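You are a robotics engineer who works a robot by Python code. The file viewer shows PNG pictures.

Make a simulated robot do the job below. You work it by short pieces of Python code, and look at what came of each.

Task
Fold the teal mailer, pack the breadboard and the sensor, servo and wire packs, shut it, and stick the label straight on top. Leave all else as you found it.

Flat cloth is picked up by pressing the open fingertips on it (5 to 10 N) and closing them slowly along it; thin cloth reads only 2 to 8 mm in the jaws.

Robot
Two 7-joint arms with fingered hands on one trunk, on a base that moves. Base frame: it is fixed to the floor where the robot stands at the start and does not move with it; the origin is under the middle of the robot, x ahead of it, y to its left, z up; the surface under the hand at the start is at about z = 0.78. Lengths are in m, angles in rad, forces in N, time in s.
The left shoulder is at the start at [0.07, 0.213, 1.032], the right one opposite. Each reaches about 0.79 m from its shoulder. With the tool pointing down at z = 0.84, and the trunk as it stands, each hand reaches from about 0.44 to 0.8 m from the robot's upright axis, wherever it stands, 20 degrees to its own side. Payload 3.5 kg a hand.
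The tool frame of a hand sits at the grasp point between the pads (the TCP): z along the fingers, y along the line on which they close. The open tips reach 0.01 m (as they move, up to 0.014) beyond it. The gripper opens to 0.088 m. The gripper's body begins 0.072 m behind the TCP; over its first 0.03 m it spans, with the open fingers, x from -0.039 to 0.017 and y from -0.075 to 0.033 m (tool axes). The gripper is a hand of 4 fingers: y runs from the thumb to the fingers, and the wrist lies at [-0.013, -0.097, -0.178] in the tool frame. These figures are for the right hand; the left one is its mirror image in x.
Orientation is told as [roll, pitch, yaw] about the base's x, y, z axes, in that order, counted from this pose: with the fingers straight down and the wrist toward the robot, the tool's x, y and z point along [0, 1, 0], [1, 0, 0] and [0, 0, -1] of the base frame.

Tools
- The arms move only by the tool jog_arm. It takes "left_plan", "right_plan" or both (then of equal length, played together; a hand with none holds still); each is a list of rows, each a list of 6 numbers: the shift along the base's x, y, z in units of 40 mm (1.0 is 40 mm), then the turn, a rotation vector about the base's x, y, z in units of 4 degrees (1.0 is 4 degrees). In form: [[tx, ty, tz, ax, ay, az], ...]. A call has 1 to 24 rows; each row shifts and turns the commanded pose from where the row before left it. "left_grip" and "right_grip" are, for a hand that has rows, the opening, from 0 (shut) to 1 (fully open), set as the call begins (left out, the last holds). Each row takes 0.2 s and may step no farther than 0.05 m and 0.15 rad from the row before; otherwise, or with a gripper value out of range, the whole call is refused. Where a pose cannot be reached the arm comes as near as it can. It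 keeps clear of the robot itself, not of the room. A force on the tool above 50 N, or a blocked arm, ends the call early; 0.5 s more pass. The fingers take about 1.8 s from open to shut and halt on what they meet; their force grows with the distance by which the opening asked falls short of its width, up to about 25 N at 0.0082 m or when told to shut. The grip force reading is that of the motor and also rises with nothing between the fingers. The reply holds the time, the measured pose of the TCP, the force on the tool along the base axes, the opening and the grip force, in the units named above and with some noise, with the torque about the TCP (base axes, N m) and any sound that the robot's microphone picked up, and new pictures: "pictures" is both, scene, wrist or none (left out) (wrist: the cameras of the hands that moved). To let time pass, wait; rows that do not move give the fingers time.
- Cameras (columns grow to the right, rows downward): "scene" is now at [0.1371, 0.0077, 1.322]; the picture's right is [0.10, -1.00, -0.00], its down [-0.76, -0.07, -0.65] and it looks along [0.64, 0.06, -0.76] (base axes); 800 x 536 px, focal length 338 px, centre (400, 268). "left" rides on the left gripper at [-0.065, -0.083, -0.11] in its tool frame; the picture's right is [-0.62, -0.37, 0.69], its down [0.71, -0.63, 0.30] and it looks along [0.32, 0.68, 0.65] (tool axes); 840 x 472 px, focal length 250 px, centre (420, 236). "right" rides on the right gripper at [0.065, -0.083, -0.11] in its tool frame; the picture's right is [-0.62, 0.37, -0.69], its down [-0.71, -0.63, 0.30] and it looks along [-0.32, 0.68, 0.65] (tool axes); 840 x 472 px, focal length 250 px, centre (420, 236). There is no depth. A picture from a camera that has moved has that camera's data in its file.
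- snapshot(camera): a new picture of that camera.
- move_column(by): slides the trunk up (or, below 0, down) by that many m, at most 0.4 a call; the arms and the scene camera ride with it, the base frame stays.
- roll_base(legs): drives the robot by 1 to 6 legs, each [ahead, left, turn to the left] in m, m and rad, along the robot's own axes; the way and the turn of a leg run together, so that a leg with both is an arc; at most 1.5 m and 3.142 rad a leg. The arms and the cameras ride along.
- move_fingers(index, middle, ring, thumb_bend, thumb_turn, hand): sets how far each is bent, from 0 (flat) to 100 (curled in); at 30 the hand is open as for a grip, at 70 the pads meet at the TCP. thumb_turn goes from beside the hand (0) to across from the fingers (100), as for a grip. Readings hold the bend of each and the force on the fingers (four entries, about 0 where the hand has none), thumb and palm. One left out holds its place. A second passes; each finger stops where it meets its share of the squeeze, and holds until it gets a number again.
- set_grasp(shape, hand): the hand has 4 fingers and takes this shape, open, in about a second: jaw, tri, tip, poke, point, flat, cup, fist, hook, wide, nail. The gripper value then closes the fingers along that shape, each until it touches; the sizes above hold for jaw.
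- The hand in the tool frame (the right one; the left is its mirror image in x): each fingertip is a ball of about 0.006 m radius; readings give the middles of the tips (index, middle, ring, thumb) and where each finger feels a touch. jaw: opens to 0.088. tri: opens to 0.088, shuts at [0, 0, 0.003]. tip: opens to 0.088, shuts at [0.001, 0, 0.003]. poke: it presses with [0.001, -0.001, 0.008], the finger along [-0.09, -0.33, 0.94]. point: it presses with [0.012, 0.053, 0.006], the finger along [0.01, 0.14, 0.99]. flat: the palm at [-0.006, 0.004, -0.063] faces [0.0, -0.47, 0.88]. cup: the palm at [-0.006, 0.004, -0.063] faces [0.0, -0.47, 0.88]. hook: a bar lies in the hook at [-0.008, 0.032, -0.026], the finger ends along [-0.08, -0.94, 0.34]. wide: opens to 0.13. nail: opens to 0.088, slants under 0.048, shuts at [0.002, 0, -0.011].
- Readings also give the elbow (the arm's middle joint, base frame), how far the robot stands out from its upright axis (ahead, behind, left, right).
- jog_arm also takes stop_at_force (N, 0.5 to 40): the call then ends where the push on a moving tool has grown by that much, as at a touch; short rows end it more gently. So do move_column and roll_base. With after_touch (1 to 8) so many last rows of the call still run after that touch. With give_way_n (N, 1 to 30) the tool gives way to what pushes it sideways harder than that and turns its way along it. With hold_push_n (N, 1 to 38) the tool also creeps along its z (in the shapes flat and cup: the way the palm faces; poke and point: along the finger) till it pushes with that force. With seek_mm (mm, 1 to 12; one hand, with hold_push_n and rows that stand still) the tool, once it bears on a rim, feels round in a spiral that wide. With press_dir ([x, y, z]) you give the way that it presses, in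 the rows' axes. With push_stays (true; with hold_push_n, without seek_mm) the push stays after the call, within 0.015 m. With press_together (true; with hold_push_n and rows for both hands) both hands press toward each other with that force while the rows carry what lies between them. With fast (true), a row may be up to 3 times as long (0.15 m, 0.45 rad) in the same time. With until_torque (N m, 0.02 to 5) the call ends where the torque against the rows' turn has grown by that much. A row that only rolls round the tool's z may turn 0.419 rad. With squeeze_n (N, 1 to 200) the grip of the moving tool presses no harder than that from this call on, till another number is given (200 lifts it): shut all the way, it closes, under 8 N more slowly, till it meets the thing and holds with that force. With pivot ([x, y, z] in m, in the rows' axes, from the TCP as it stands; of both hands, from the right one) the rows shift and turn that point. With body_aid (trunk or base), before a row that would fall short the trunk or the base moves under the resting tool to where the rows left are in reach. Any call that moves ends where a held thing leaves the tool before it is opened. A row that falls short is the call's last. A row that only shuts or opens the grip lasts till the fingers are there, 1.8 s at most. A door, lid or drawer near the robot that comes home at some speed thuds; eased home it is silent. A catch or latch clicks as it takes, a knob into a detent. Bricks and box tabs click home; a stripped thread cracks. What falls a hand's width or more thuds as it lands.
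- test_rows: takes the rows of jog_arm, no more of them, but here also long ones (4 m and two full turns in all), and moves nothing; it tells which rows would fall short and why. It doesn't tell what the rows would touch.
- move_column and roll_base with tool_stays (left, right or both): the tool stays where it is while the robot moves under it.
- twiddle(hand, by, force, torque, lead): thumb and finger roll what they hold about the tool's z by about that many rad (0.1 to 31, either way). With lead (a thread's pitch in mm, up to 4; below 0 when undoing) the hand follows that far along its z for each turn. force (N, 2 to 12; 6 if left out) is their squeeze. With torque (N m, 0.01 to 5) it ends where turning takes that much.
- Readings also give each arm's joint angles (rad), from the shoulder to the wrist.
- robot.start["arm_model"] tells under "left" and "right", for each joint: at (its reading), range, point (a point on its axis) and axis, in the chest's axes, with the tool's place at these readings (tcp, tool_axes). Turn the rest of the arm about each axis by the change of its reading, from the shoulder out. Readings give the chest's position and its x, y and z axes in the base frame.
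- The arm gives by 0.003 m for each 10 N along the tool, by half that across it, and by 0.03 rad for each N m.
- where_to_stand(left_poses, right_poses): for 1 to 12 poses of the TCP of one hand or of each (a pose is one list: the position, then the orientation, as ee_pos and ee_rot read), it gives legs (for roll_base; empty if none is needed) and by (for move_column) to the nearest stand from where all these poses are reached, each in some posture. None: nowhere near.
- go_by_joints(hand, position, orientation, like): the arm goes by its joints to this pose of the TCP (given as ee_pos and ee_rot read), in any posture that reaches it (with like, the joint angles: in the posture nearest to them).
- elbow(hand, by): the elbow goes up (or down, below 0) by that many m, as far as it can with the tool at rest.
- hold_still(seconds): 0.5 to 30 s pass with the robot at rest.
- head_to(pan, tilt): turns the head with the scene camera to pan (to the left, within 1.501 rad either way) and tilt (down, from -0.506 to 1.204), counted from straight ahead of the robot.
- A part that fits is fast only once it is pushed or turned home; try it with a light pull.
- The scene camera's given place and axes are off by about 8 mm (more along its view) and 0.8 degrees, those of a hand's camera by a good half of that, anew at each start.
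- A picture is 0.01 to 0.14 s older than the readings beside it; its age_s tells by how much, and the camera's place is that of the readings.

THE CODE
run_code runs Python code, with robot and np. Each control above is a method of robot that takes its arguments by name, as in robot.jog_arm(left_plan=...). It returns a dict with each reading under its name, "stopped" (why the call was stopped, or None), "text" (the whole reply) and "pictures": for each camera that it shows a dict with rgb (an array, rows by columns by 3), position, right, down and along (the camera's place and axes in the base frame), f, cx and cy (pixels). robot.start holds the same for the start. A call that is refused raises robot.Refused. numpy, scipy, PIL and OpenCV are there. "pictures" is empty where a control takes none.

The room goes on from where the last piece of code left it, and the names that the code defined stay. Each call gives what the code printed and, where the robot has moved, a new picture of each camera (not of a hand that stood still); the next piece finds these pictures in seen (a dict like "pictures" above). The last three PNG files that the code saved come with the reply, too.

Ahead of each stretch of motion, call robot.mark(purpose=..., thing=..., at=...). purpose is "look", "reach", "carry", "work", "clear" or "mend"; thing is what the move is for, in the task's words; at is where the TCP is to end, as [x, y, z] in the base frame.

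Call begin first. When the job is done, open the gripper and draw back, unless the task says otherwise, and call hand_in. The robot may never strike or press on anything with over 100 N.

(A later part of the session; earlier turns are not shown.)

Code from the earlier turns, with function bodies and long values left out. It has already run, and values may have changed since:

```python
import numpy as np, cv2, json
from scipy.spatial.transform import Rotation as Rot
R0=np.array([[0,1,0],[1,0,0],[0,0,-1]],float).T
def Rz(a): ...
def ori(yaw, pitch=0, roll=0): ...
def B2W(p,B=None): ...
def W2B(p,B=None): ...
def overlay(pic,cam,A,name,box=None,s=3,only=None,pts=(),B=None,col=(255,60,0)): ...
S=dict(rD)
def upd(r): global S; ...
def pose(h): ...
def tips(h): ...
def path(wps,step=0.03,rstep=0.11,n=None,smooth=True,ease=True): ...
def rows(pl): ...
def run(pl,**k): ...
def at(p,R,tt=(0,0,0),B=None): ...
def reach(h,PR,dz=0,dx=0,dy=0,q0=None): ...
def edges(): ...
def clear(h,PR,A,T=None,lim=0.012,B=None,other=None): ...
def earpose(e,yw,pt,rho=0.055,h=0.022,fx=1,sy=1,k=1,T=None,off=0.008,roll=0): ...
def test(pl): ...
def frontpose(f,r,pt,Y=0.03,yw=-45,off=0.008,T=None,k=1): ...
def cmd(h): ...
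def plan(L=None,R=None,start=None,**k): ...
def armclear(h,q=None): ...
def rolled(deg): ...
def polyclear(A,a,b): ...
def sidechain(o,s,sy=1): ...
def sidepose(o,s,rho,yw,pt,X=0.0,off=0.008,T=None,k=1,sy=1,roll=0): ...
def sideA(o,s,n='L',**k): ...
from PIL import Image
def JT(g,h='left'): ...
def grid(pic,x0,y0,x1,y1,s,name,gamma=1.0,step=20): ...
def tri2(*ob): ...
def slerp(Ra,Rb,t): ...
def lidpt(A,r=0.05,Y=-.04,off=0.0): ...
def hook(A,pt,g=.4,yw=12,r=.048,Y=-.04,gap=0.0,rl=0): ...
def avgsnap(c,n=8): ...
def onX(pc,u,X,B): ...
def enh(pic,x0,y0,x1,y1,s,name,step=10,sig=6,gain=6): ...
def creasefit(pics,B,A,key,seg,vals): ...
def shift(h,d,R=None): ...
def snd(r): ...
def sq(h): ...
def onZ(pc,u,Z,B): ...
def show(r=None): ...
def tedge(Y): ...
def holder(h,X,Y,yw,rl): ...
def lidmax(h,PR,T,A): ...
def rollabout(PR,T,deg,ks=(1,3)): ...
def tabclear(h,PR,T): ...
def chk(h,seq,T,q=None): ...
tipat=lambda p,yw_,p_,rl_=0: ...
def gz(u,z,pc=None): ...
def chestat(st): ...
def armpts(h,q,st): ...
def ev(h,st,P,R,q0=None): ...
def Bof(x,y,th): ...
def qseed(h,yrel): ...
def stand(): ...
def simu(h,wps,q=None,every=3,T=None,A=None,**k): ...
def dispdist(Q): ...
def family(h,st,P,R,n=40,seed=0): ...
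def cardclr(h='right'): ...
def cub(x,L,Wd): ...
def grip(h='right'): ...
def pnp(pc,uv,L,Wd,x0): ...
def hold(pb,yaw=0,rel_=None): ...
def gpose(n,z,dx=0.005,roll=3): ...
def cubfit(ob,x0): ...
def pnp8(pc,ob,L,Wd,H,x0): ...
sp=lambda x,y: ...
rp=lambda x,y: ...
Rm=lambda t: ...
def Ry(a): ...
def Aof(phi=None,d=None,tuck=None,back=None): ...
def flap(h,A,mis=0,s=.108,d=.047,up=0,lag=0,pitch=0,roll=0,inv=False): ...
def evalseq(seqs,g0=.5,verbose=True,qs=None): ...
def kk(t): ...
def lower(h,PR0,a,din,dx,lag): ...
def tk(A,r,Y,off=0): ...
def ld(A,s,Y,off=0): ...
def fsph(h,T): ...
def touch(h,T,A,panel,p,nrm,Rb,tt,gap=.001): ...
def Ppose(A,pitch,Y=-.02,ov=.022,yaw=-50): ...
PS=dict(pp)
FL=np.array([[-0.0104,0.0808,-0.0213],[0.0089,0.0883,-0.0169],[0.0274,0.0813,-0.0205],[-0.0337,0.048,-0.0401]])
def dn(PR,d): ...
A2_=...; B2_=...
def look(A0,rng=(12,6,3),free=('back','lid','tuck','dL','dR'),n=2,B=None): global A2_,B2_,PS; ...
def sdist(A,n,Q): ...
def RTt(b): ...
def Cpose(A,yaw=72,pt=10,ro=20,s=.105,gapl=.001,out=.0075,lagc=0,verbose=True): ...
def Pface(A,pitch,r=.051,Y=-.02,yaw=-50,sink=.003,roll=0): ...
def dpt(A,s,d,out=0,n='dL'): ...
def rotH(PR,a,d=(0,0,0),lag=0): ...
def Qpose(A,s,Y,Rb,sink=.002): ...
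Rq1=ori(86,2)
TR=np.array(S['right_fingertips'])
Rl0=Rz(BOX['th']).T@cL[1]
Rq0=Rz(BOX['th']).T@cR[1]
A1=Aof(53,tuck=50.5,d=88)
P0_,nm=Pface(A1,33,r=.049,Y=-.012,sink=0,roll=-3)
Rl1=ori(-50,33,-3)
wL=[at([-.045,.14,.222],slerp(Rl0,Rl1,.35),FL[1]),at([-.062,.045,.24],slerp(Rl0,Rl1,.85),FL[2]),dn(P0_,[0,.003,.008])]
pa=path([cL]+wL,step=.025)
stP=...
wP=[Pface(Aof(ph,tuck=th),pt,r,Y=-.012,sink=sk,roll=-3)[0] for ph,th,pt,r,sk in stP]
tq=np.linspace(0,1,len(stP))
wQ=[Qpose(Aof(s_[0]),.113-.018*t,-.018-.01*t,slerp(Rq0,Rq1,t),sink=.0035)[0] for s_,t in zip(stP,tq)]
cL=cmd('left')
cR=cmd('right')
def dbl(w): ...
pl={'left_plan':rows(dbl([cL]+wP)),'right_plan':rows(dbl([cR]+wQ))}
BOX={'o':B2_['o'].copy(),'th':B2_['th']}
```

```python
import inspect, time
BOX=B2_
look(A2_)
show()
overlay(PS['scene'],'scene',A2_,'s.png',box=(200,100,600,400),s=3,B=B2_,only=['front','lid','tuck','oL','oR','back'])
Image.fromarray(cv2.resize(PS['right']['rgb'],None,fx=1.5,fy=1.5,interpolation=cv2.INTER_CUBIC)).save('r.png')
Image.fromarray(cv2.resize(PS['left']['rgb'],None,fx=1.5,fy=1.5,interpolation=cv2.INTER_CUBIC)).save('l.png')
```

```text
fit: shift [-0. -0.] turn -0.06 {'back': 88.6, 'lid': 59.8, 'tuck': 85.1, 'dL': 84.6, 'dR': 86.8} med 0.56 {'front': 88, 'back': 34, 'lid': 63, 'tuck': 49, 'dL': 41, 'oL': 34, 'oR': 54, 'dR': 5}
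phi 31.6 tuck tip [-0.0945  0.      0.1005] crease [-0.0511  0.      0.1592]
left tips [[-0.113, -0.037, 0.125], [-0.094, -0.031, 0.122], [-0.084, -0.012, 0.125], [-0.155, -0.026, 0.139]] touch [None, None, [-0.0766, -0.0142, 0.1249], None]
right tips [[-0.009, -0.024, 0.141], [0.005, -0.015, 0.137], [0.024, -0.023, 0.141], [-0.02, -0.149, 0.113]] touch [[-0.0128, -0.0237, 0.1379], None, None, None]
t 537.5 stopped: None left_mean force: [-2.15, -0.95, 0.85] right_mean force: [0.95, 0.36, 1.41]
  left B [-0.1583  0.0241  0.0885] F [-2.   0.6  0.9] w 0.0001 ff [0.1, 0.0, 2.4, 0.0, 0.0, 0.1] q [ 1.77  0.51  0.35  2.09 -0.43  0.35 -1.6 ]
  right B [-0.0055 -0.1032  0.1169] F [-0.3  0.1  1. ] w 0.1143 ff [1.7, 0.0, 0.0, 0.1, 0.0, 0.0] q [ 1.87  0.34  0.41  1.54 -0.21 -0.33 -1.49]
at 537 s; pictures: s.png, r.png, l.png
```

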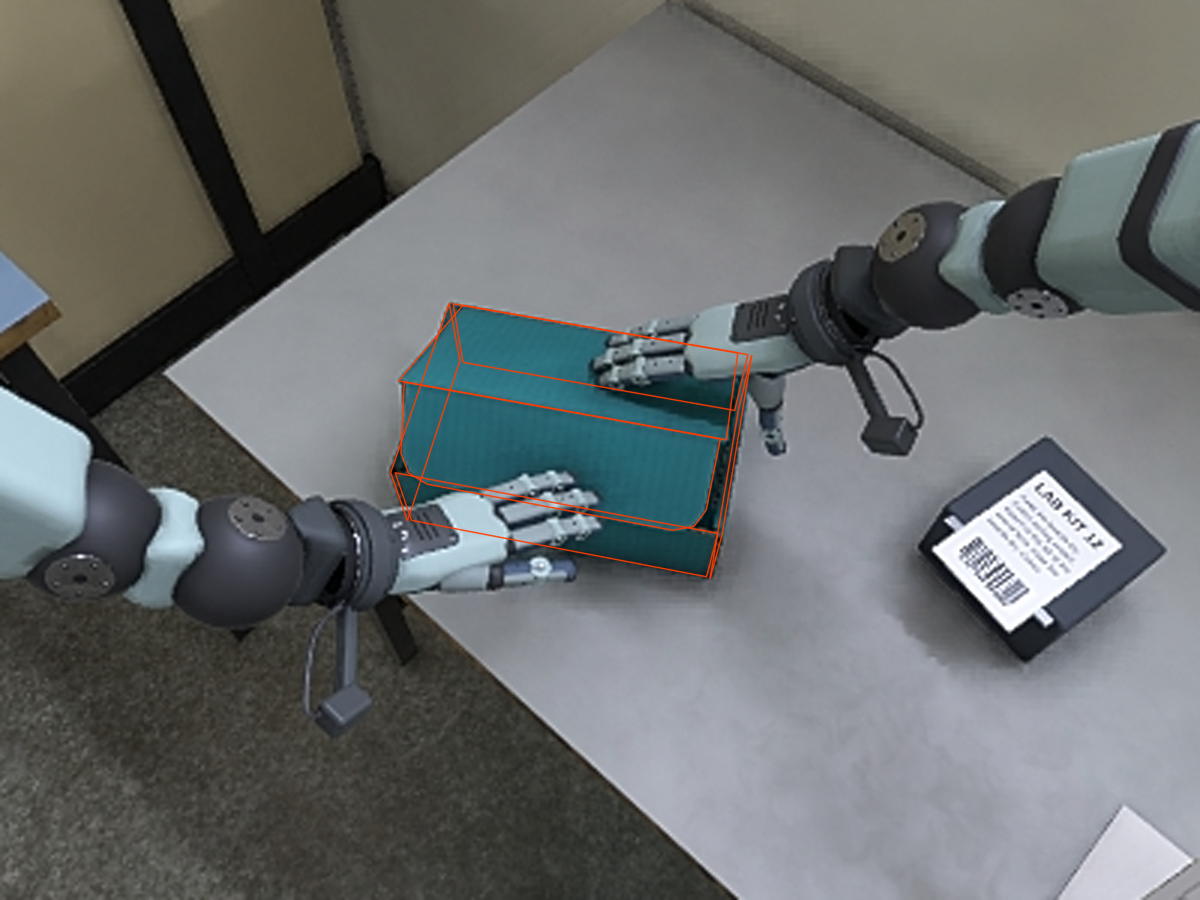

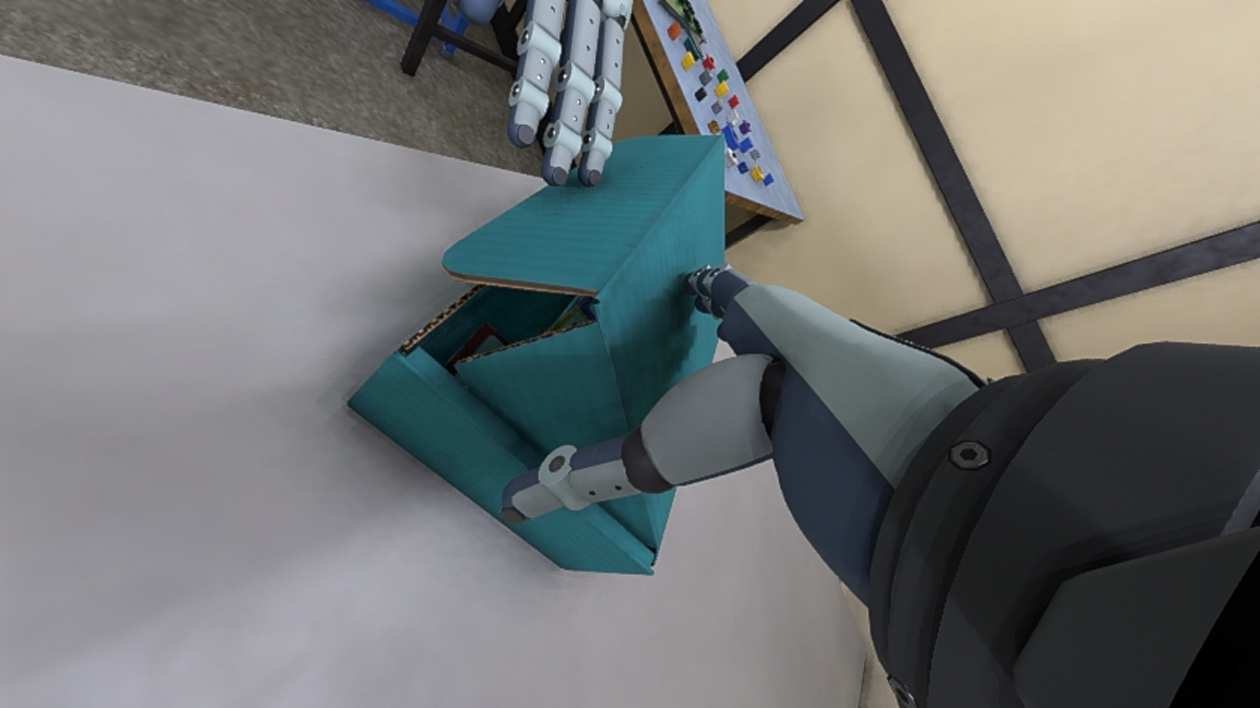

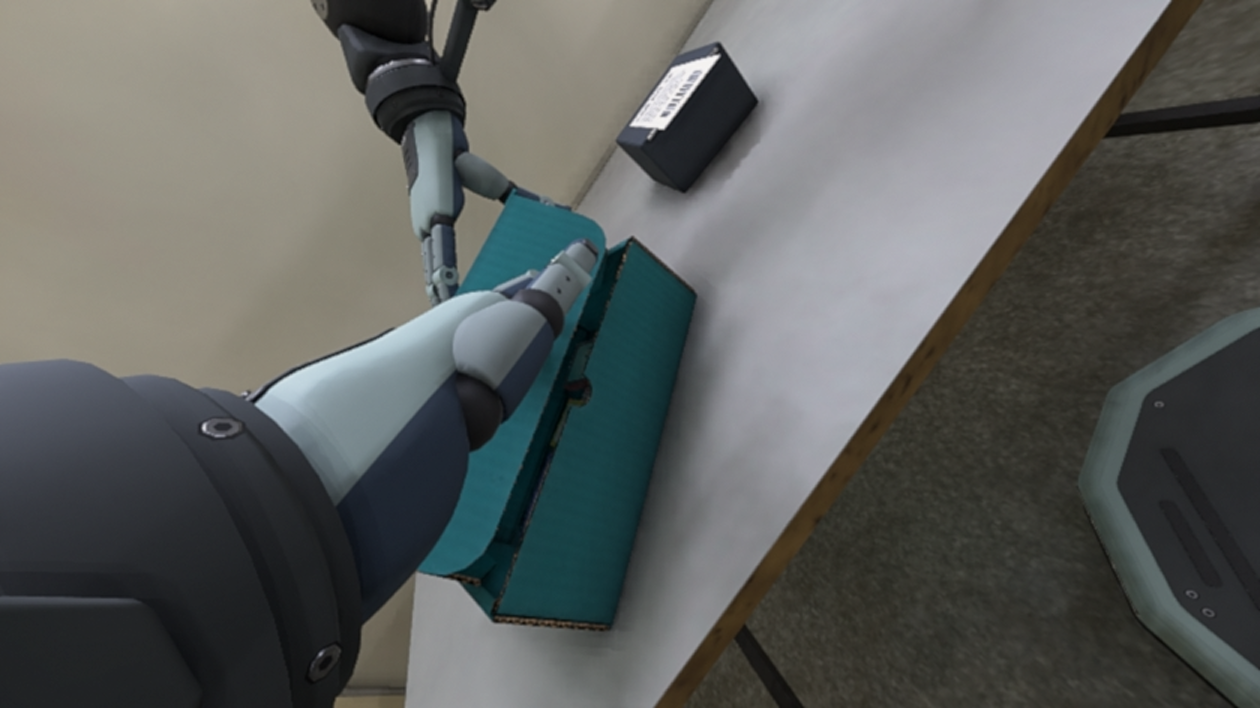

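```python
BOX=B2_
print(np.round(np.array(S['right_fingertips'])-TR,4)); print(np.round(np.array(S['left_fingertips'])-FL,4))
print({k:S[k] for k in S if 'bend' in k or 'bent' in k or 'finger' in k})
A=A2_
for sk in [0,0.002,0.0035]:
    PR,nm=Qpose(A,.11,-.024,Rq1,sink=sk);print(sk,nm,sdist(A,'lid',W2B(PR[0])[None]).round(4))
print('now',sdist(A,'lid',W2B(pose('right')[0])[None]).round(4), sdist(A,'lid',W2B(tips('right'))).round(4))
for sk in [0,0.003,0.005]:
    PR,nm=Pface(A,11,r=.047,Y=-.012,yaw=-47,sink=sk);print(sk,nm,sdist(A,'tuck',W2B(PR[0])[None]).round(4))
print('now',sdist(A,'tuck',W2B(pose('left')[0])[None]).round(4), sdist(A,'tuck',W2B(tips('left'))).round(4))
for h in ['left','right']:
    P,R=pose(h);Rb=Rz(BOX['th']).T@R
    print(h,'camera',W2B(PS[h]['position']).round(3), Rot.from_matrix(Rb@R0.T).as_euler('ZXY',degrees=True).round(1))
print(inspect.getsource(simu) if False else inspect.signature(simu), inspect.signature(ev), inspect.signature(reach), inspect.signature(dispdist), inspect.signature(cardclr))
print(S['text'])
```

```text
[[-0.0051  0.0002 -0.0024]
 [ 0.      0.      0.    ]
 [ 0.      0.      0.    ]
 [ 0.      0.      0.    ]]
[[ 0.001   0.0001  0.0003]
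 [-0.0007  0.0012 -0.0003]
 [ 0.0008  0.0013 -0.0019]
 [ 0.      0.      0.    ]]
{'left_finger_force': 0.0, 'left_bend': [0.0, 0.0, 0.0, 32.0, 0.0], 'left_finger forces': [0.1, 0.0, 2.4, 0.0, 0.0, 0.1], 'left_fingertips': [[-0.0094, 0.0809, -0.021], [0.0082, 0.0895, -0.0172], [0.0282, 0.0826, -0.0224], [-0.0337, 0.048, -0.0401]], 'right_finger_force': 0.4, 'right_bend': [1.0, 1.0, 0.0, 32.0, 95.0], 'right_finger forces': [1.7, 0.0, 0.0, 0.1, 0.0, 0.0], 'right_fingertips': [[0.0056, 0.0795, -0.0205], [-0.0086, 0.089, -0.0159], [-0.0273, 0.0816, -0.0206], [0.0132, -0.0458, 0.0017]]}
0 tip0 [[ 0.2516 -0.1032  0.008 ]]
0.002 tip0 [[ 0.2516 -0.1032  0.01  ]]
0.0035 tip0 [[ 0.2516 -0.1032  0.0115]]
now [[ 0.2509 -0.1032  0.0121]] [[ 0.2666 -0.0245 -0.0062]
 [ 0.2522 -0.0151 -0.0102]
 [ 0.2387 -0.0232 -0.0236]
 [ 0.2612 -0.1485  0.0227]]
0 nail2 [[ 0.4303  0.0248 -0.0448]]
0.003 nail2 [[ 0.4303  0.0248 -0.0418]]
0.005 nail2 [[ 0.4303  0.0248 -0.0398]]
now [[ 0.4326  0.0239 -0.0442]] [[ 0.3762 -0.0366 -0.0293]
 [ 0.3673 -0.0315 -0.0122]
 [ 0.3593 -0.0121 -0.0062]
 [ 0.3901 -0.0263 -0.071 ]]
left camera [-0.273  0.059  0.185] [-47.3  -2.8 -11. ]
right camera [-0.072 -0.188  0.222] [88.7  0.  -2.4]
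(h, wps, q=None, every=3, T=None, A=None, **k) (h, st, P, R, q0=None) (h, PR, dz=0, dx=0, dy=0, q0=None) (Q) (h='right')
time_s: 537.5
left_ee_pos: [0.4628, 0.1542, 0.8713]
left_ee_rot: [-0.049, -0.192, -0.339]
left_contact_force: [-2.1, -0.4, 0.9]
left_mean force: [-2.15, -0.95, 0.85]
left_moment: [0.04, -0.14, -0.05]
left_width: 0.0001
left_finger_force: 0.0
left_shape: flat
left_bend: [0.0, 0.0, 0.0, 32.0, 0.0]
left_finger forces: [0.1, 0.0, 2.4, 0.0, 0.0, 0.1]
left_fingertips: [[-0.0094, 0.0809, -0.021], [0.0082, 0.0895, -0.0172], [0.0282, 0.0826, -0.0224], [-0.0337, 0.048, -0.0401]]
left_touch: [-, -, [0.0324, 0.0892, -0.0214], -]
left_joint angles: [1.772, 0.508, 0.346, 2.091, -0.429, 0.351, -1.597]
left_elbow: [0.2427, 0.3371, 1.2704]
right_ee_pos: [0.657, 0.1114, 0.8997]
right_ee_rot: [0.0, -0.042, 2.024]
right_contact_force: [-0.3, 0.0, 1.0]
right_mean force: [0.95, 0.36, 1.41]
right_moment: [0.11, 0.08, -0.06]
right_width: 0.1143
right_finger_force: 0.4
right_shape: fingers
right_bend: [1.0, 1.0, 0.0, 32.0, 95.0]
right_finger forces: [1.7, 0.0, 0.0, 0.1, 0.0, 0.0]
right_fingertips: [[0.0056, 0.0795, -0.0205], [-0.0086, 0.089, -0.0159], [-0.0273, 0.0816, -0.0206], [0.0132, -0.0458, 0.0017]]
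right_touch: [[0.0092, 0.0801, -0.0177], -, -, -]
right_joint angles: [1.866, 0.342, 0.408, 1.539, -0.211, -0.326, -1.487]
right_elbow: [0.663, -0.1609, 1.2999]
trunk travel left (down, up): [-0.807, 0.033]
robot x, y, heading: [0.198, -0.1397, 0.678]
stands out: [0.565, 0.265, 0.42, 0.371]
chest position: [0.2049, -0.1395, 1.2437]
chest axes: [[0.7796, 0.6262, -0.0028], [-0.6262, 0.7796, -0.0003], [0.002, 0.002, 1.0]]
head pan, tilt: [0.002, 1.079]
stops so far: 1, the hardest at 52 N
at 537 s; pictures: none, as the robot has not moved
```

```python
am=robot.start['arm_model']['right']
print([ (np.round(j['range'],2).tolist()) for j in am['joints']] if 'joints' in am else am.keys())
TR0=TR.copy()
def Qp(A,s,Y,Rb,k=2,sink=.003):
    p=ld(A,s,Y);n=ld(A,s,Y,-1)-p;PR,nm,hh=touch('right',TR,A,'lid',p,n,Rb,TR[k]);return dn(PR,-n*sink),nm
A=Aof(33,tuck=75,back=88.6,d=87)
for yaw in [80,88]:
  for pitch in [-8,2,10]:
    for roll in [30,40,48]:
        Rb=ori(yaw,pitch,roll);PR,nm=Qp(A,.036,-.02,Rb,sink=0)
        tp=W2B(PR[0]+TR@PR[1].T);L=sdist(A,'lid',tp)
        print(yaw,pitch,roll,nm,'s',(L[:3,0]-.157).round(3),'h',(-L[:3,2]).round(4),'thumb',tp[3].round(3),reach('right',PR),clear('right',PR,A,T=TR))
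```

```text
dict_keys(['at', 'range', 'point', 'axis', 'slides', 'tcp', 'tool_axes'])
80 -8 30 tip1 s [0.074 0.053 0.036] h [0.0088 0.007  0.0129] thumb [-0.001 -0.141  0.125] ('0.59', array([ 1.5332,  0.1867,  0.5966,  0.7507, -0.0866, -1.1349, -1.0865])) tip1/lid:1 tip0/lid:3 tip2/lid:7
80 -8 40 tip1 s [0.074 0.054 0.036] h [0.0121 0.007  0.0096] thumb [ 0.    -0.141  0.128] ('X6', array([ 1.2541,  0.0136,  0.725 ,  0.1021,  0.0005, -1.5934, -1.096 ])) tip1/lid:1 tip2/lid:4 tip0/lid:6
80 -8 48 tip2 s [0.073 0.054 0.036] h [0.0147 0.0071 0.007 ] thumb [ 0.002 -0.142  0.131] ('X25', array([ 1.2197,  0.0137,  0.7893,  0.0588,  0.0007, -1.6997, -1.0435])) tip2/lid:1 tip1/lid:1 tip0/lid:9
80 2 30 tip1 s [0.074 0.053 0.036] h [0.0071 0.007  0.0115] thumb [-0.013 -0.136  0.104] ('0.71', array([ 1.5023,  0.3054,  0.6601,  0.8962, -0.1992, -0.9719, -1.0868])) tip1/lid:1 tip0/lid:1 tip2/lid:6
80 2 40 tip1 s [0.074 0.054 0.036] h [0.0104 0.007  0.0083] thumb [-0.014 -0.136  0.11 ] ('0.56', array([ 1.3497,  0.2437,  0.7972,  0.5954, -0.1715, -1.2563, -1.0113])) tip1/lid:1 tip2/lid:2 tip0/lid:4
80 2 48 tip2 s [0.073 0.054 0.036] h [0.0144 0.0084 0.007 ] thumb [-0.014 -0.136  0.116] ('X7', array([ 1.1833,  0.0708,  0.9262,  0.1192,  0.0004, -1.5913, -1.0803])) tip2/lid:1 tip1/lid:2 tip0/lid:8
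80 10 30 tip0 s [0.074 0.053 0.036] h [0.007  0.0083 0.0117] thumb [-0.02  -0.13   0.089] ('0.78', array([ 1.4461,  0.3781,  0.7098,  0.9593, -0.2989, -0.8731, -1.0922])) tip0/lid:1 tip1/lid:2 tip2/lid:6 tip3/oR:7 tip3/sR:7 tip3/dR:9 tip3/iR:11
80 10 40 tip1 s [0.074 0.054 0.036] h [0.009  0.007  0.0071] thumb [-0.025 -0.129  0.096] ('0.72', array([ 1.326 ,  0.3412,  0.8427,  0.7505, -0.2739, -1.1023, -0.9934])) tip1/lid:1 tip2/lid:1 tip0/lid:3 tip3/dR:9 f1/lid:10
80 10 48 tip2 s [0.073 0.054 0.036] h [0.0141 0.0095 0.007 ] thumb [-0.026 -0.129  0.104] ('0.49', array([ 1.2287,  0.2701,  0.9949,  0.5223, -0.1267, -1.319 , -1.0159])) tip2/lid:1 tip1/lid:4 tip0/lid:8 tip3/dR:9 f1/lid:12
88 -8 30 tip1 s [0.074 0.054 0.036] h [0.0093 0.007  0.0135] thumb [ 0.016 -0.148  0.125] ('0.26', array([ 1.367 ,  0.0424,  0.6132,  0.2957, -0.004 , -1.4516, -1.2454])) tip1/lid:1 tip0/lid:3 tip2/lid:8
88 -8 40 tip1 s [0.074 0.055 0.036] h [0.0127 0.007  0.0102] thumb [ 0.018 -0.148  0.129] ('X26', array([ 1.2516, -0.0159,  0.6755,  0.0475,  0.0006, -1.6895, -1.181 ])) tip1/lid:1 tip2/lid:4 tip0/lid:7
88 -8 48 tip1 s [0.073 0.055 0.036] h [0.0152 0.007  0.0075] thumb [ 0.02  -0.148  0.131] ('X47', array([ 1.2388, -0.002 ,  0.7321,  0.0584,  0.0007, -1.7735, -1.1211])) tip1/lid:1 tip2/lid:2 tip0/lid:9
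88 2 30 tip1 s [0.074 0.054 0.036] h [0.0077 0.007  0.0123] thumb [ 0.005 -0.145  0.105] ('0.54', array([ 1.3956,  0.2041,  0.6983,  0.5789, -0.1809, -1.2406, -1.1662])) tip1/lid:1 tip0/lid:2 tip2/lid:6
88 2 40 tip1 s [0.074 0.055 0.036] h [0.011 0.007 0.009] thumb [ 0.003 -0.145  0.111] ('X12', array([ 1.2034,  0.033 ,  0.8251,  0.0701,  0.0005, -1.6163, -1.2219])) tip1/lid:1 tip2/lid:3 tip0/lid:5
88 2 48 tip2 s [0.073 0.055 0.036] h [0.0143 0.0077 0.007 ] thumb [ 0.003 -0.145  0.116] ('X29', array([ 1.184 ,  0.0335,  0.8716,  0.0501,  0.0007, -1.7065, -1.1433])) tip2/lid:1 tip1/lid:2 tip0/lid:8
88 10 30 tip0 s [0.074 0.054 0.036] h [0.007  0.0077 0.0119] thumb [-0.004 -0.14   0.09 ] ('0.63', array([ 1.352 ,  0.2863,  0.7715,  0.6683, -0.2741, -1.1442, -1.1556])) tip0/lid:1 tip1/lid:2 tip2/lid:6
88 10 40 tip1 s [0.074 0.055 0.036] h [0.0096 0.007  0.0079] thumb [-0.009 -0.139  0.096] ('0.20', array([ 1.2002,  0.1266,  0.9447,  0.2346,  0.0008, -1.4851, -1.2657])) tip1/lid:1 tip2/lid:2 tip0/lid:4
88 10 48 tip2 s [0.073 0.055 0.036] h [0.014  0.0088 0.007 ] thumb [-0.01  -0.139  0.104] ('X17', array([ 1.1445,  0.0685,  0.9891,  0.0762,  0.0006, -1.6418, -1.1706])) tip2/lid:1 tip1/lid:3 tip0/lid:8
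at 537 s; pictures: none, as the robot has not moved
```

```python
for phi in [33,22]:
  A=Aof(phi,tuck=75,back=88.6,d=87)
  for yaw in [68,75,80]:
    for pitch in [-4,2]:
      for roll in [phi+2]:
        Rb=ori(yaw,pitch,roll);PR,nm=Qp(A,.036,-.025,Rb,k=1,sink=0)
        tp=W2B(PR[0]+TR@PR[1].T);L=sdist(A,'lid',tp)
        print(phi,yaw,pitch,roll,nm,'s',(L[:3,0]-.157).round(3),'h',(-L[:3,2]).round(4),'thumb',tp[3].round(3),reach('right',PR),clear('right',PR,A,T=TR))
print(np.round(am['range'],2))
```

```text
33 68 -4 35 tip1 s [0.057 0.036 0.02 ] h [0.0092 0.007  0.0094] thumb [-0.017 -0.142  0.109] ('0.74', array([ 1.5128,  0.3414,  0.6711,  0.9334, -0.145 , -0.9365, -0.9545])) tip1/lid:1 tip0/lid:3 tip2/lid:3
33 68 2 35 tip1 s [0.057 0.036 0.021] h [0.0081 0.007  0.0085] thumb [-0.024 -0.138  0.098] ('0.81', array([ 1.4886,  0.4049,  0.6952,  1.0192, -0.2159, -0.8252, -0.963 ])) tip1/lid:1 tip0/lid:2 tip2/lid:3 f1/lid:11
33 75 -4 35 tip1 s [0.057 0.036 0.019] h [0.0095 0.007  0.0102] thumb [-0.002 -0.15   0.109] ('0.64', array([ 1.4295,  0.2552,  0.6936,  0.6767, -0.1345, -1.158 , -1.0224])) tip1/lid:1 tip0/lid:3 tip2/lid:4
33 75 2 35 tip1 s [0.057 0.036 0.019] h [0.0084 0.007  0.0094] thumb [-0.01  -0.147  0.098] ('0.73', array([ 1.4178,  0.3303,  0.7277,  0.7899, -0.2069, -1.0427, -1.0172])) tip1/lid:1 tip0/lid:2 tip2/lid:3
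33 80 -4 35 tip1 s [0.056 0.036 0.018] h [0.0098 0.007  0.0107] thumb [ 0.009 -0.155  0.109] ('0.31', array([ 1.3216,  0.1346,  0.7431,  0.3464, -0.0002, -1.3869, -1.1805])) tip1/lid:1 tip0/lid:4 tip2/lid:5
33 80 2 35 tip1 s [0.056 0.036 0.018] h [0.0087 0.007  0.0099] thumb [ 0.001 -0.152  0.098] ('0.51', array([ 1.3394,  0.2467,  0.7654,  0.5496, -0.1815, -1.2338, -1.0718])) tip1/lid:1 tip0/lid:3 tip2/lid:4
22 68 -4 24 tip1 s [0.057 0.036 0.021] h [0.0097 0.007  0.01  ] thumb [-0.022 -0.142  0.099] ('0.75', array([ 1.6463,  0.3474,  0.5612,  1.1837, -0.1164, -0.6462, -1.046 ])) tip1/lid:1 tip0/lid:4 tip2/lid:4
22 68 2 24 tip1 s [0.057 0.036 0.021] h [0.0086 0.007  0.0092] thumb [-0.027 -0.138  0.086] ('0.81', array([ 1.6051,  0.406 ,  0.5838,  1.2308, -0.194 , -0.5585, -1.0737])) tip1/lid:1 tip0/lid:3 tip2/lid:3 tip3/oR:11 tip3/sR:11
22 75 -4 24 tip1 s [0.057 0.036 0.019] h [0.0098 0.007  0.0106] thumb [-0.007 -0.15   0.099] ('0.70', array([ 1.5964,  0.3001,  0.5602,  1.0189, -0.1344, -0.8194, -1.1084])) tip1/lid:1 tip0/lid:4 tip2/lid:5
22 75 2 24 tip1 s [0.057 0.036 0.02 ] h [0.0088 0.007  0.0098] thumb [-0.013 -0.147  0.086] ('0.76', array([ 1.5578,  0.3614,  0.5912,  1.0661, -0.2102, -0.7418, -1.1243])) tip1/lid:1 tip0/lid:3 tip2/lid:4
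22 80 -4 24 tip1 s [0.056 0.036 0.019] h [0.01  0.007 0.011] thumb [ 0.004 -0.155  0.099] ('0.66', array([ 1.5483,  0.2587,  0.5655,  0.8769, -0.1429, -0.952 , -1.1538])) tip1/lid:1 tip0/lid:4 tip2/lid:5
22 80 2 24 tip1 s [0.057 0.036 0.019] h [0.009  0.007  0.0102] thumb [-0.002 -0.152  0.086] ('0.72', array([ 1.5116,  0.3214,  0.6048,  0.9249, -0.2175, -0.8813, -1.1612])) tip1/lid:1 tip0/lid:3 tip2/lid:4
[[-1.15  2.97]
 [-0.4   2.57]
 [-2.57  2.57]
 [ 0.03  2.51]
 [-1.47  1.47]
 [-2.01  2.01]
 [-3.    3.  ]]
at 537 s; pictures: none, as the robot has not moved
```

```python
A=Aof(32,tuck=80,back=88.6,d=87);A3=Aof(33,tuck=73,back=88.6,d=87)
Rw=[Qp(A,.082,-.018,ori(84,2,16),k=1,sink=.003)[0],Qp(A,.062,-.024,ori(78,1,31),k=1,sink=.003)[0],Qp(A3,.036,-.028,ori(72,0,37),k=1,sink=.0045)[0]]
Lw=[Pface(Aof(32,tuck=76,back=88.6),11,r=.051,Y=-.010,yaw=-47,sink=.001)[0],Pface(A3,11,r=.056,Y=-.008,yaw=-47,sink=.001)[0],Pface(A3,11,r=.058,Y=-.008,yaw=-47,sink=.001)[0]]
for l,r_ in zip(Lw,Rw): print(W2B(l[0]).round(3),W2B(r_[0]).round(3),clear('left',l,A3,T=FL,other=r_),'|',clear('right',r_,A3,T=TR))
pl=plan(L=Lw,R=Rw,n=12)
if test(pl):
    robot.mark(purpose='work',thing='teal mailer',at=Rw[-1][0].tolist())
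    r=run(pl);look(A3);print(np.round(np.array(S['right_fingertips'])-TR,4))
    overlay(PS['scene'],'scene',A2_,'s.png',box=(200,100,600,400),s=3,B=B2_,only=['front','lid','tuck','oL','oR','back'])
```

```text
[-0.163  0.027  0.094] [-0.007 -0.104  0.112] tip2/tuck:-4 tip1/tuck:0 | tip0/lid:-4 tip1/lid:1 tip2/lid:10
[-0.168  0.029  0.095] [-0.004 -0.107  0.104] tip2/tuck:0 tip1/tuck:4 | tip1/lid:-3 tip0/lid:-3 tip2/lid:1 f1/lid:11
[-0.169  0.029  0.094] [ 0.009 -0.108  0.092] tip2/tuck:0 tip1/tuck:4 | tip1/lid:-4 tip2/lid:-2 tip0/lid:-1 f1/lid:9
12 rows: ok
t 540.4 stopped: None
  left B [-0.1687  0.0273  0.0947] F [-0.6 -0.   0.9] w 0.0001 ff [0.0, 0.1, 1.5, 0.0, 0.0, 0.0] q [ 1.79  0.53  0.32  2.15 -0.44  0.41 -1.66]
  right B [ 0.0102 -0.1091  0.0925] F [ 0.6 -0.2  1.7] w 0.114 ff [0.1, 0.3, 1.5, 0.0, 0.1, 0.0] q [ 1.44  0.35  0.72  0.85 -0.18 -1.01 -0.99]
fit: shift [ 0.0033 -0.0012] turn -1.09 {'back': 88.8, 'lid': 62.0, 'tuck': 62.4, 'dL': 78.3, 'dR': 86.6} med 0.61 {'front': 69, 'back': 39, 'lid': 59, 'tuck': 42, 'dL': 49, 'oL': 34, 'dR': 17, 'oR': 75}
phi 29.2 tuck tip [-0.1157  0.      0.1138] crease [-0.0546  0.      0.1537]
left tips [[-0.127, -0.036, 0.13], [-0.108, -0.03, 0.128], [-0.1, -0.011, 0.128], [-0.169, -0.026, 0.143]] touch [None, None, [-0.0978, -0.0106, 0.1245], None]
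right tips [[0.037, -0.032, 0.114], [0.057, -0.026, 0.101], [0.065, -0.038, 0.094], [-0.016, -0.148, 0.099]] touch [None, None, [0.0637, -0.0384, 0.0899], None]
[[-0.0014  0.0016 -0.0017]
 [-0.004   0.003  -0.0037]
 [ 0.0014  0.0014 -0.0005]
 [ 0.      0.      0.    ]]
at 540 s; pictures: scene, right, left, s.png
```

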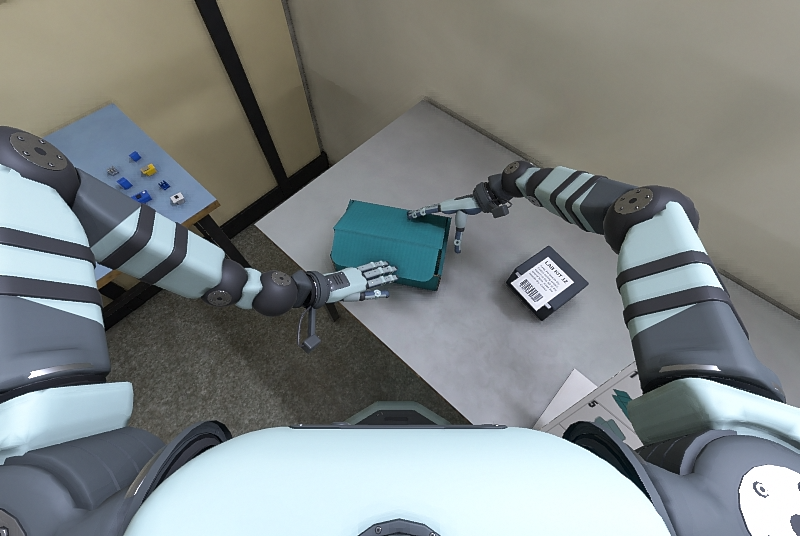

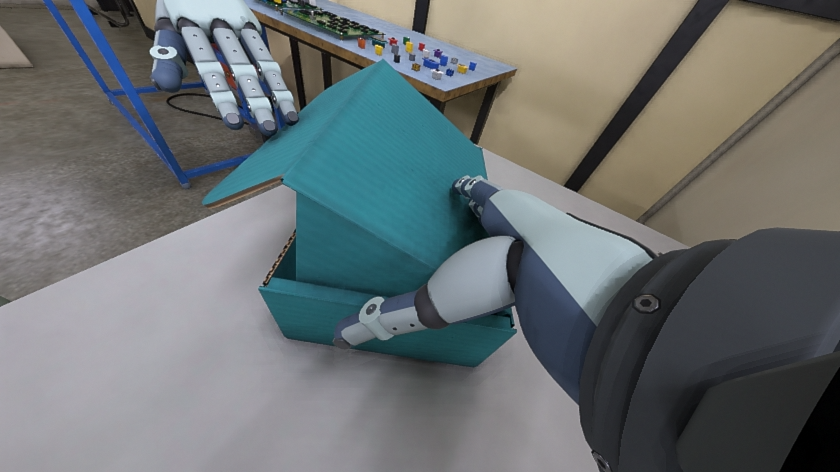

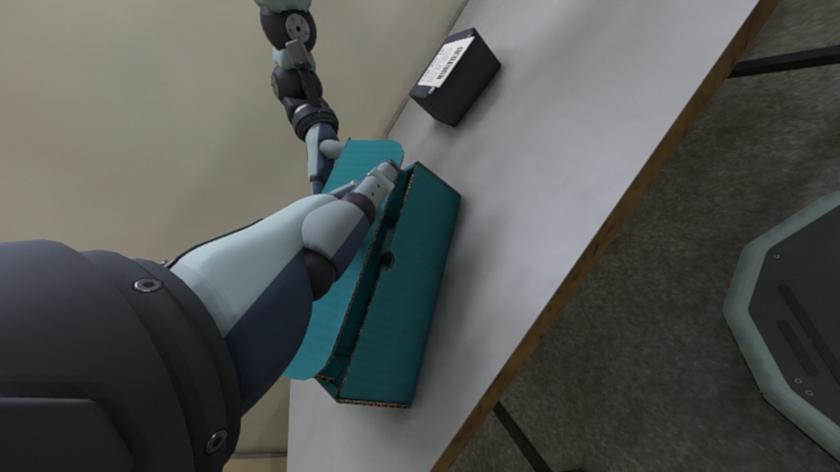

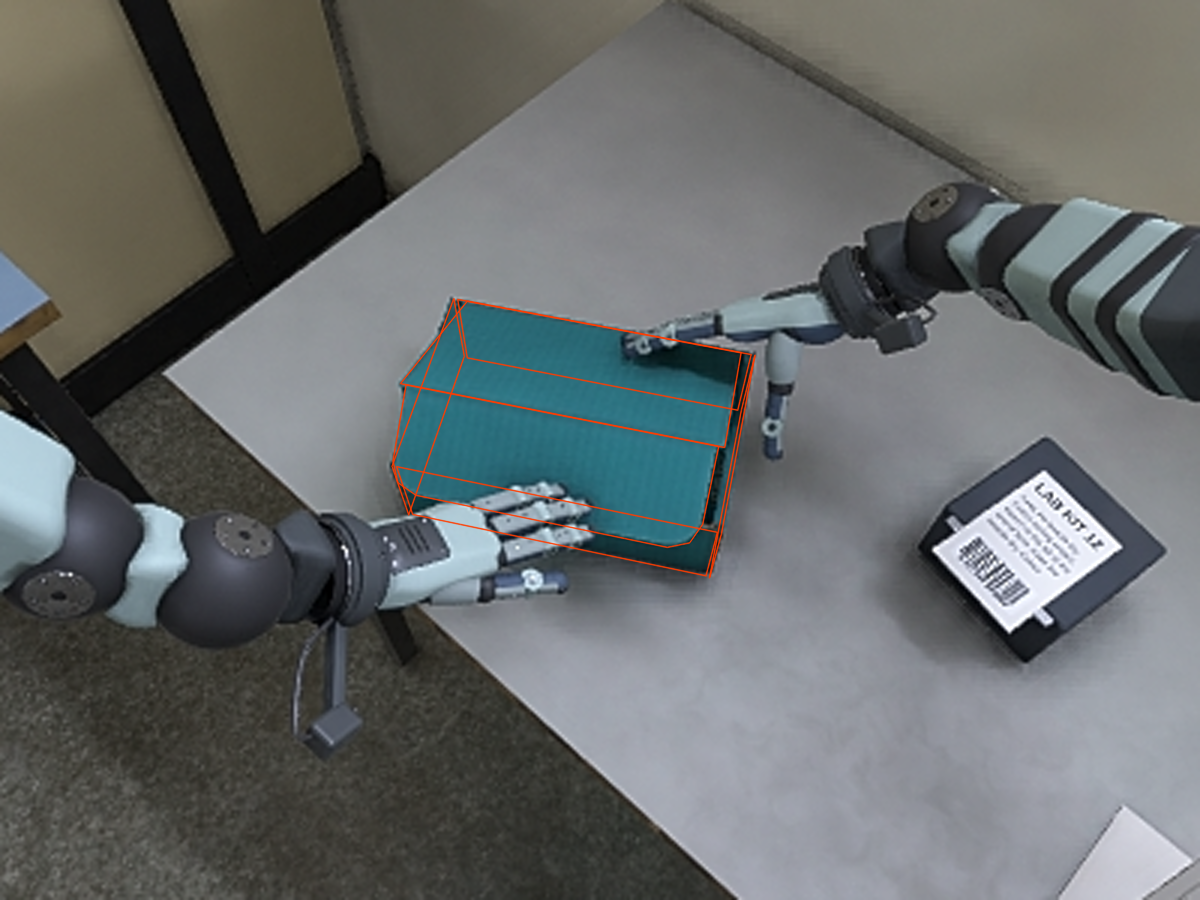

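```python
BOX=B2_
As=[Aof(31,tuck=76,back=88.7),Aof(32,tuck=92,back=88.7),Aof(33,tuck=108,back=88.7)]
Lw=[Pface(a,p_,r=r_,Y=-.008,yaw=-47,sink=sk)[0] for a,p_,r_,sk in zip(As,[11,11,11],[.054,.055,.056],[.001,.0015,.002])]
for l,a in zip(Lw,As): print(W2B(l[0]).round(3),clear('left',l,a,T=FL,other=pose('right')),tk(a,.073,0).round(3))
pl=plan(L=Lw,n=10)
if test(pl):
    robot.mark(purpose='work',thing='teal mailer',at=Lw[-1][0].tolist())
    r=run(pl);look(As[-1],rng=(20,10,5,3));print(np.round(np.array(S['right_fingertips'])-TR,4))
    overlay(PS['scene'],'scene',A2_,'s.png',box=(200,100,600,400),s=3,B=B2_,only=['front','lid','tuck','oL','oR','back'])
    overlay(PS['right'],'right',A2_,'r.png',box=(100,0,600,400),s=2,B=B2_,only=['front','lid','tuck','oL','oR','back'])
```

```text
[-0.167  0.029  0.089] tip2/tuck:0 tip1/tuck:5 [-0.104  0.     0.106]
[-0.156  0.029  0.08 ] tip2/tuck:1 tip1/tuck:7 [-0.087  0.     0.097]
[-0.143  0.029  0.075] tip2/tuck:2 tip1/tuck:9 [-0.068  0.     0.092]
10 rows: ok
t 542.9 stopped: None
  left B [-0.1442  0.0281  0.0753] F [-2.8  0.6  1.8] w 0.0001 ff [0.1, 0.0, 4.1, 0.0, 0.0, 0.0] q [ 1.73  0.48  0.35  2.   -0.45  0.34 -1.63]
  right B [ 0.0091 -0.1082  0.092 ] F [ 2.7 -0.7  2.4] w 0.114 ff [0.1, 0.0, 3.6, 0.1, 0.0, 0.0] q [ 1.44  0.35  0.72  0.85 -0.18 -1.   -0.99]
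fit: shift [0.0051 0.0013] turn 0.18 {'back': 88.5, 'lid': 62.0, 'tuck': 105.3, 'dL': 81.9, 'dR': 77.6} med 0.49 {'front': 65, 'back': 34, 'lid': 82, 'tuck': 48, 'dL': 46, 'oL': 36, 'dR': 23, 'oR': 75}
phi 29.4 tuck tip [-0.0718  0.      0.0834] crease [-0.054   0.      0.1541]
left tips [[-0.105, -0.034, 0.112], [-0.086, -0.029, 0.11], [-0.077, -0.008, 0.111], [-0.148, -0.024, 0.124]] touch [None, None, [-0.071, -0.0107, 0.1114], None]
right tips [[0.032, -0.034, 0.113], [0.051, -0.026, 0.105], [0.061, -0.041, 0.094], [-0.021, -0.15, 0.098]] touch [None, None, [0.0604, -0.0407, 0.0895], None]
[[-0.0014  0.0016 -0.0017]
 [ 0.0001  0.0053 -0.0061]
 [ 0.001   0.0014 -0.0015]
 [ 0.      0.      0.    ]]
at 543 s; pictures: scene, left, s.png, r.png
```

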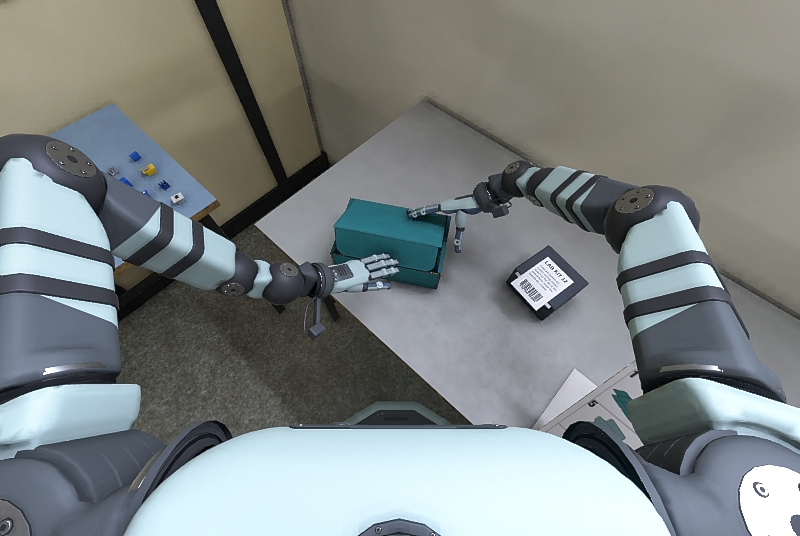

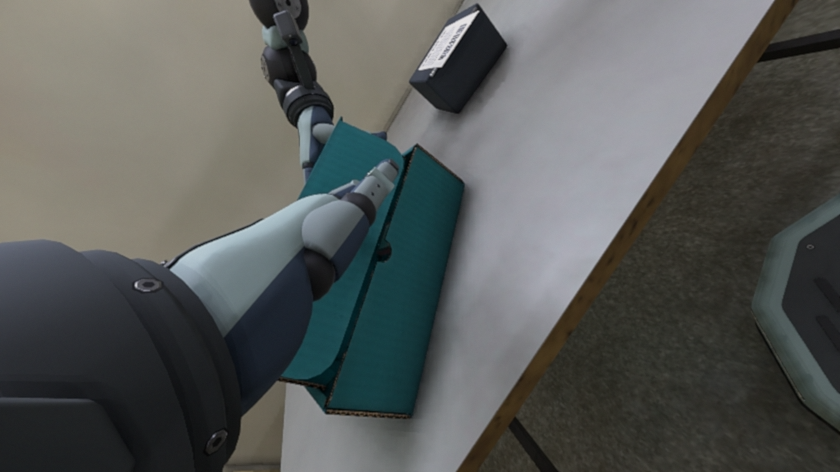

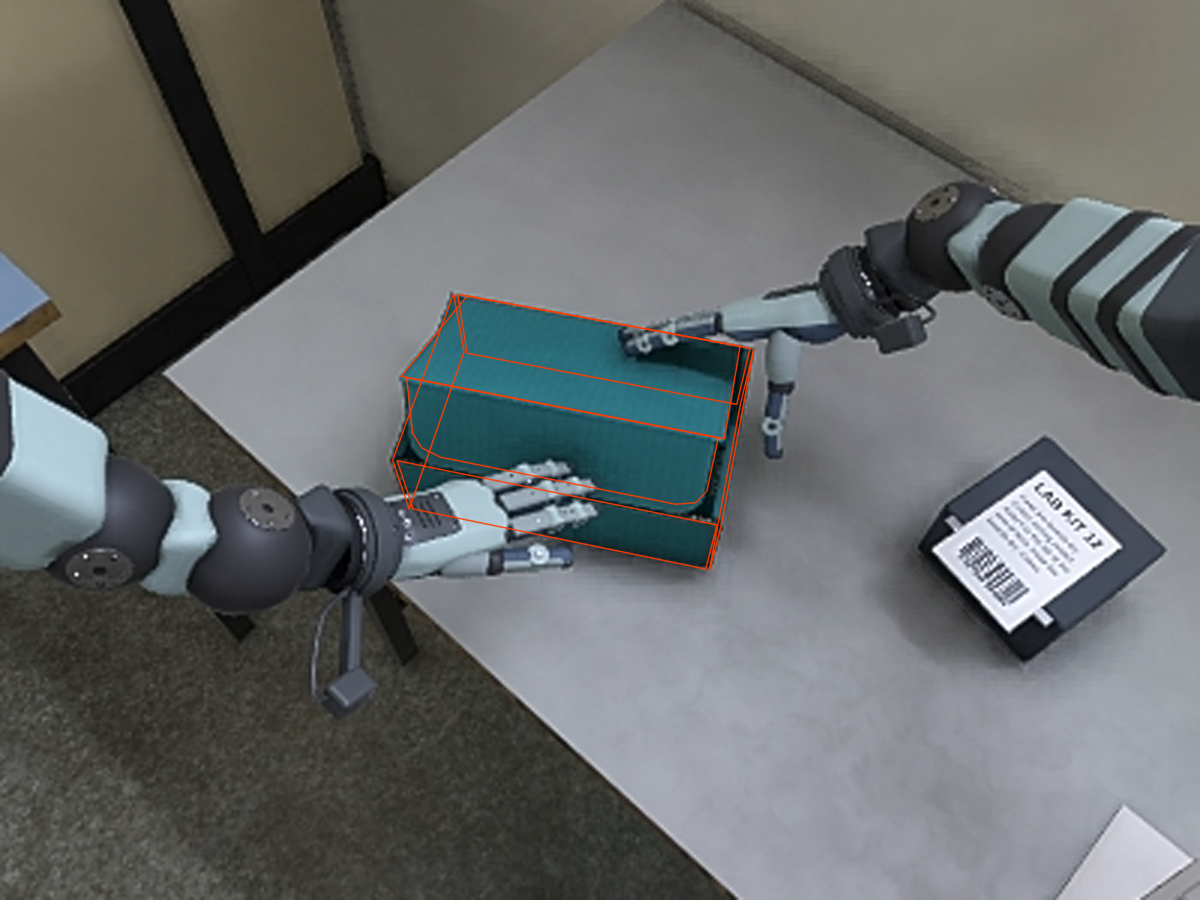

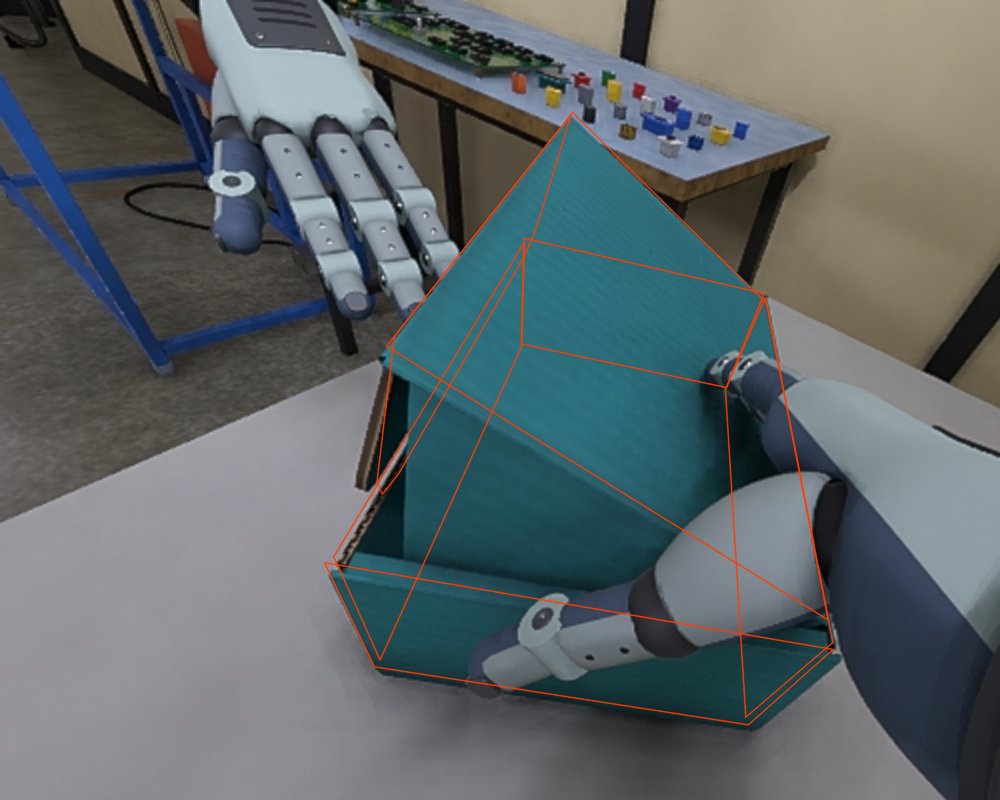

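```python
BOX=B2_
a=dict(A2_);a['tuck']=98;print(tk(a,.073,0), sdist(a,'tuck',np.array([[-0.071,-0.0107,0.1114]])),sdist(A2_,'tuck',np.array([[-0.071,-0.0107,0.1114]])))
overlay(PS['right'],'right',None,'r.png',box=(245,160,345,300),s=7)
overlay(PS['left'],'left',None,'l.png',box=(270,110,480,430),s=4)
overlay(PS['right'],'right',a,'r2.png',box=(245,160,345,300),s=7,only=['front','tuck','lid'])
```

```text
[-0.0807  0.      0.0862] [[ 0.358  -0.0107 -0.0002]] [[ 0.3576 -0.0107 -0.006 ]]
at 543 s; pictures: r.png, l.png, r2.png
```

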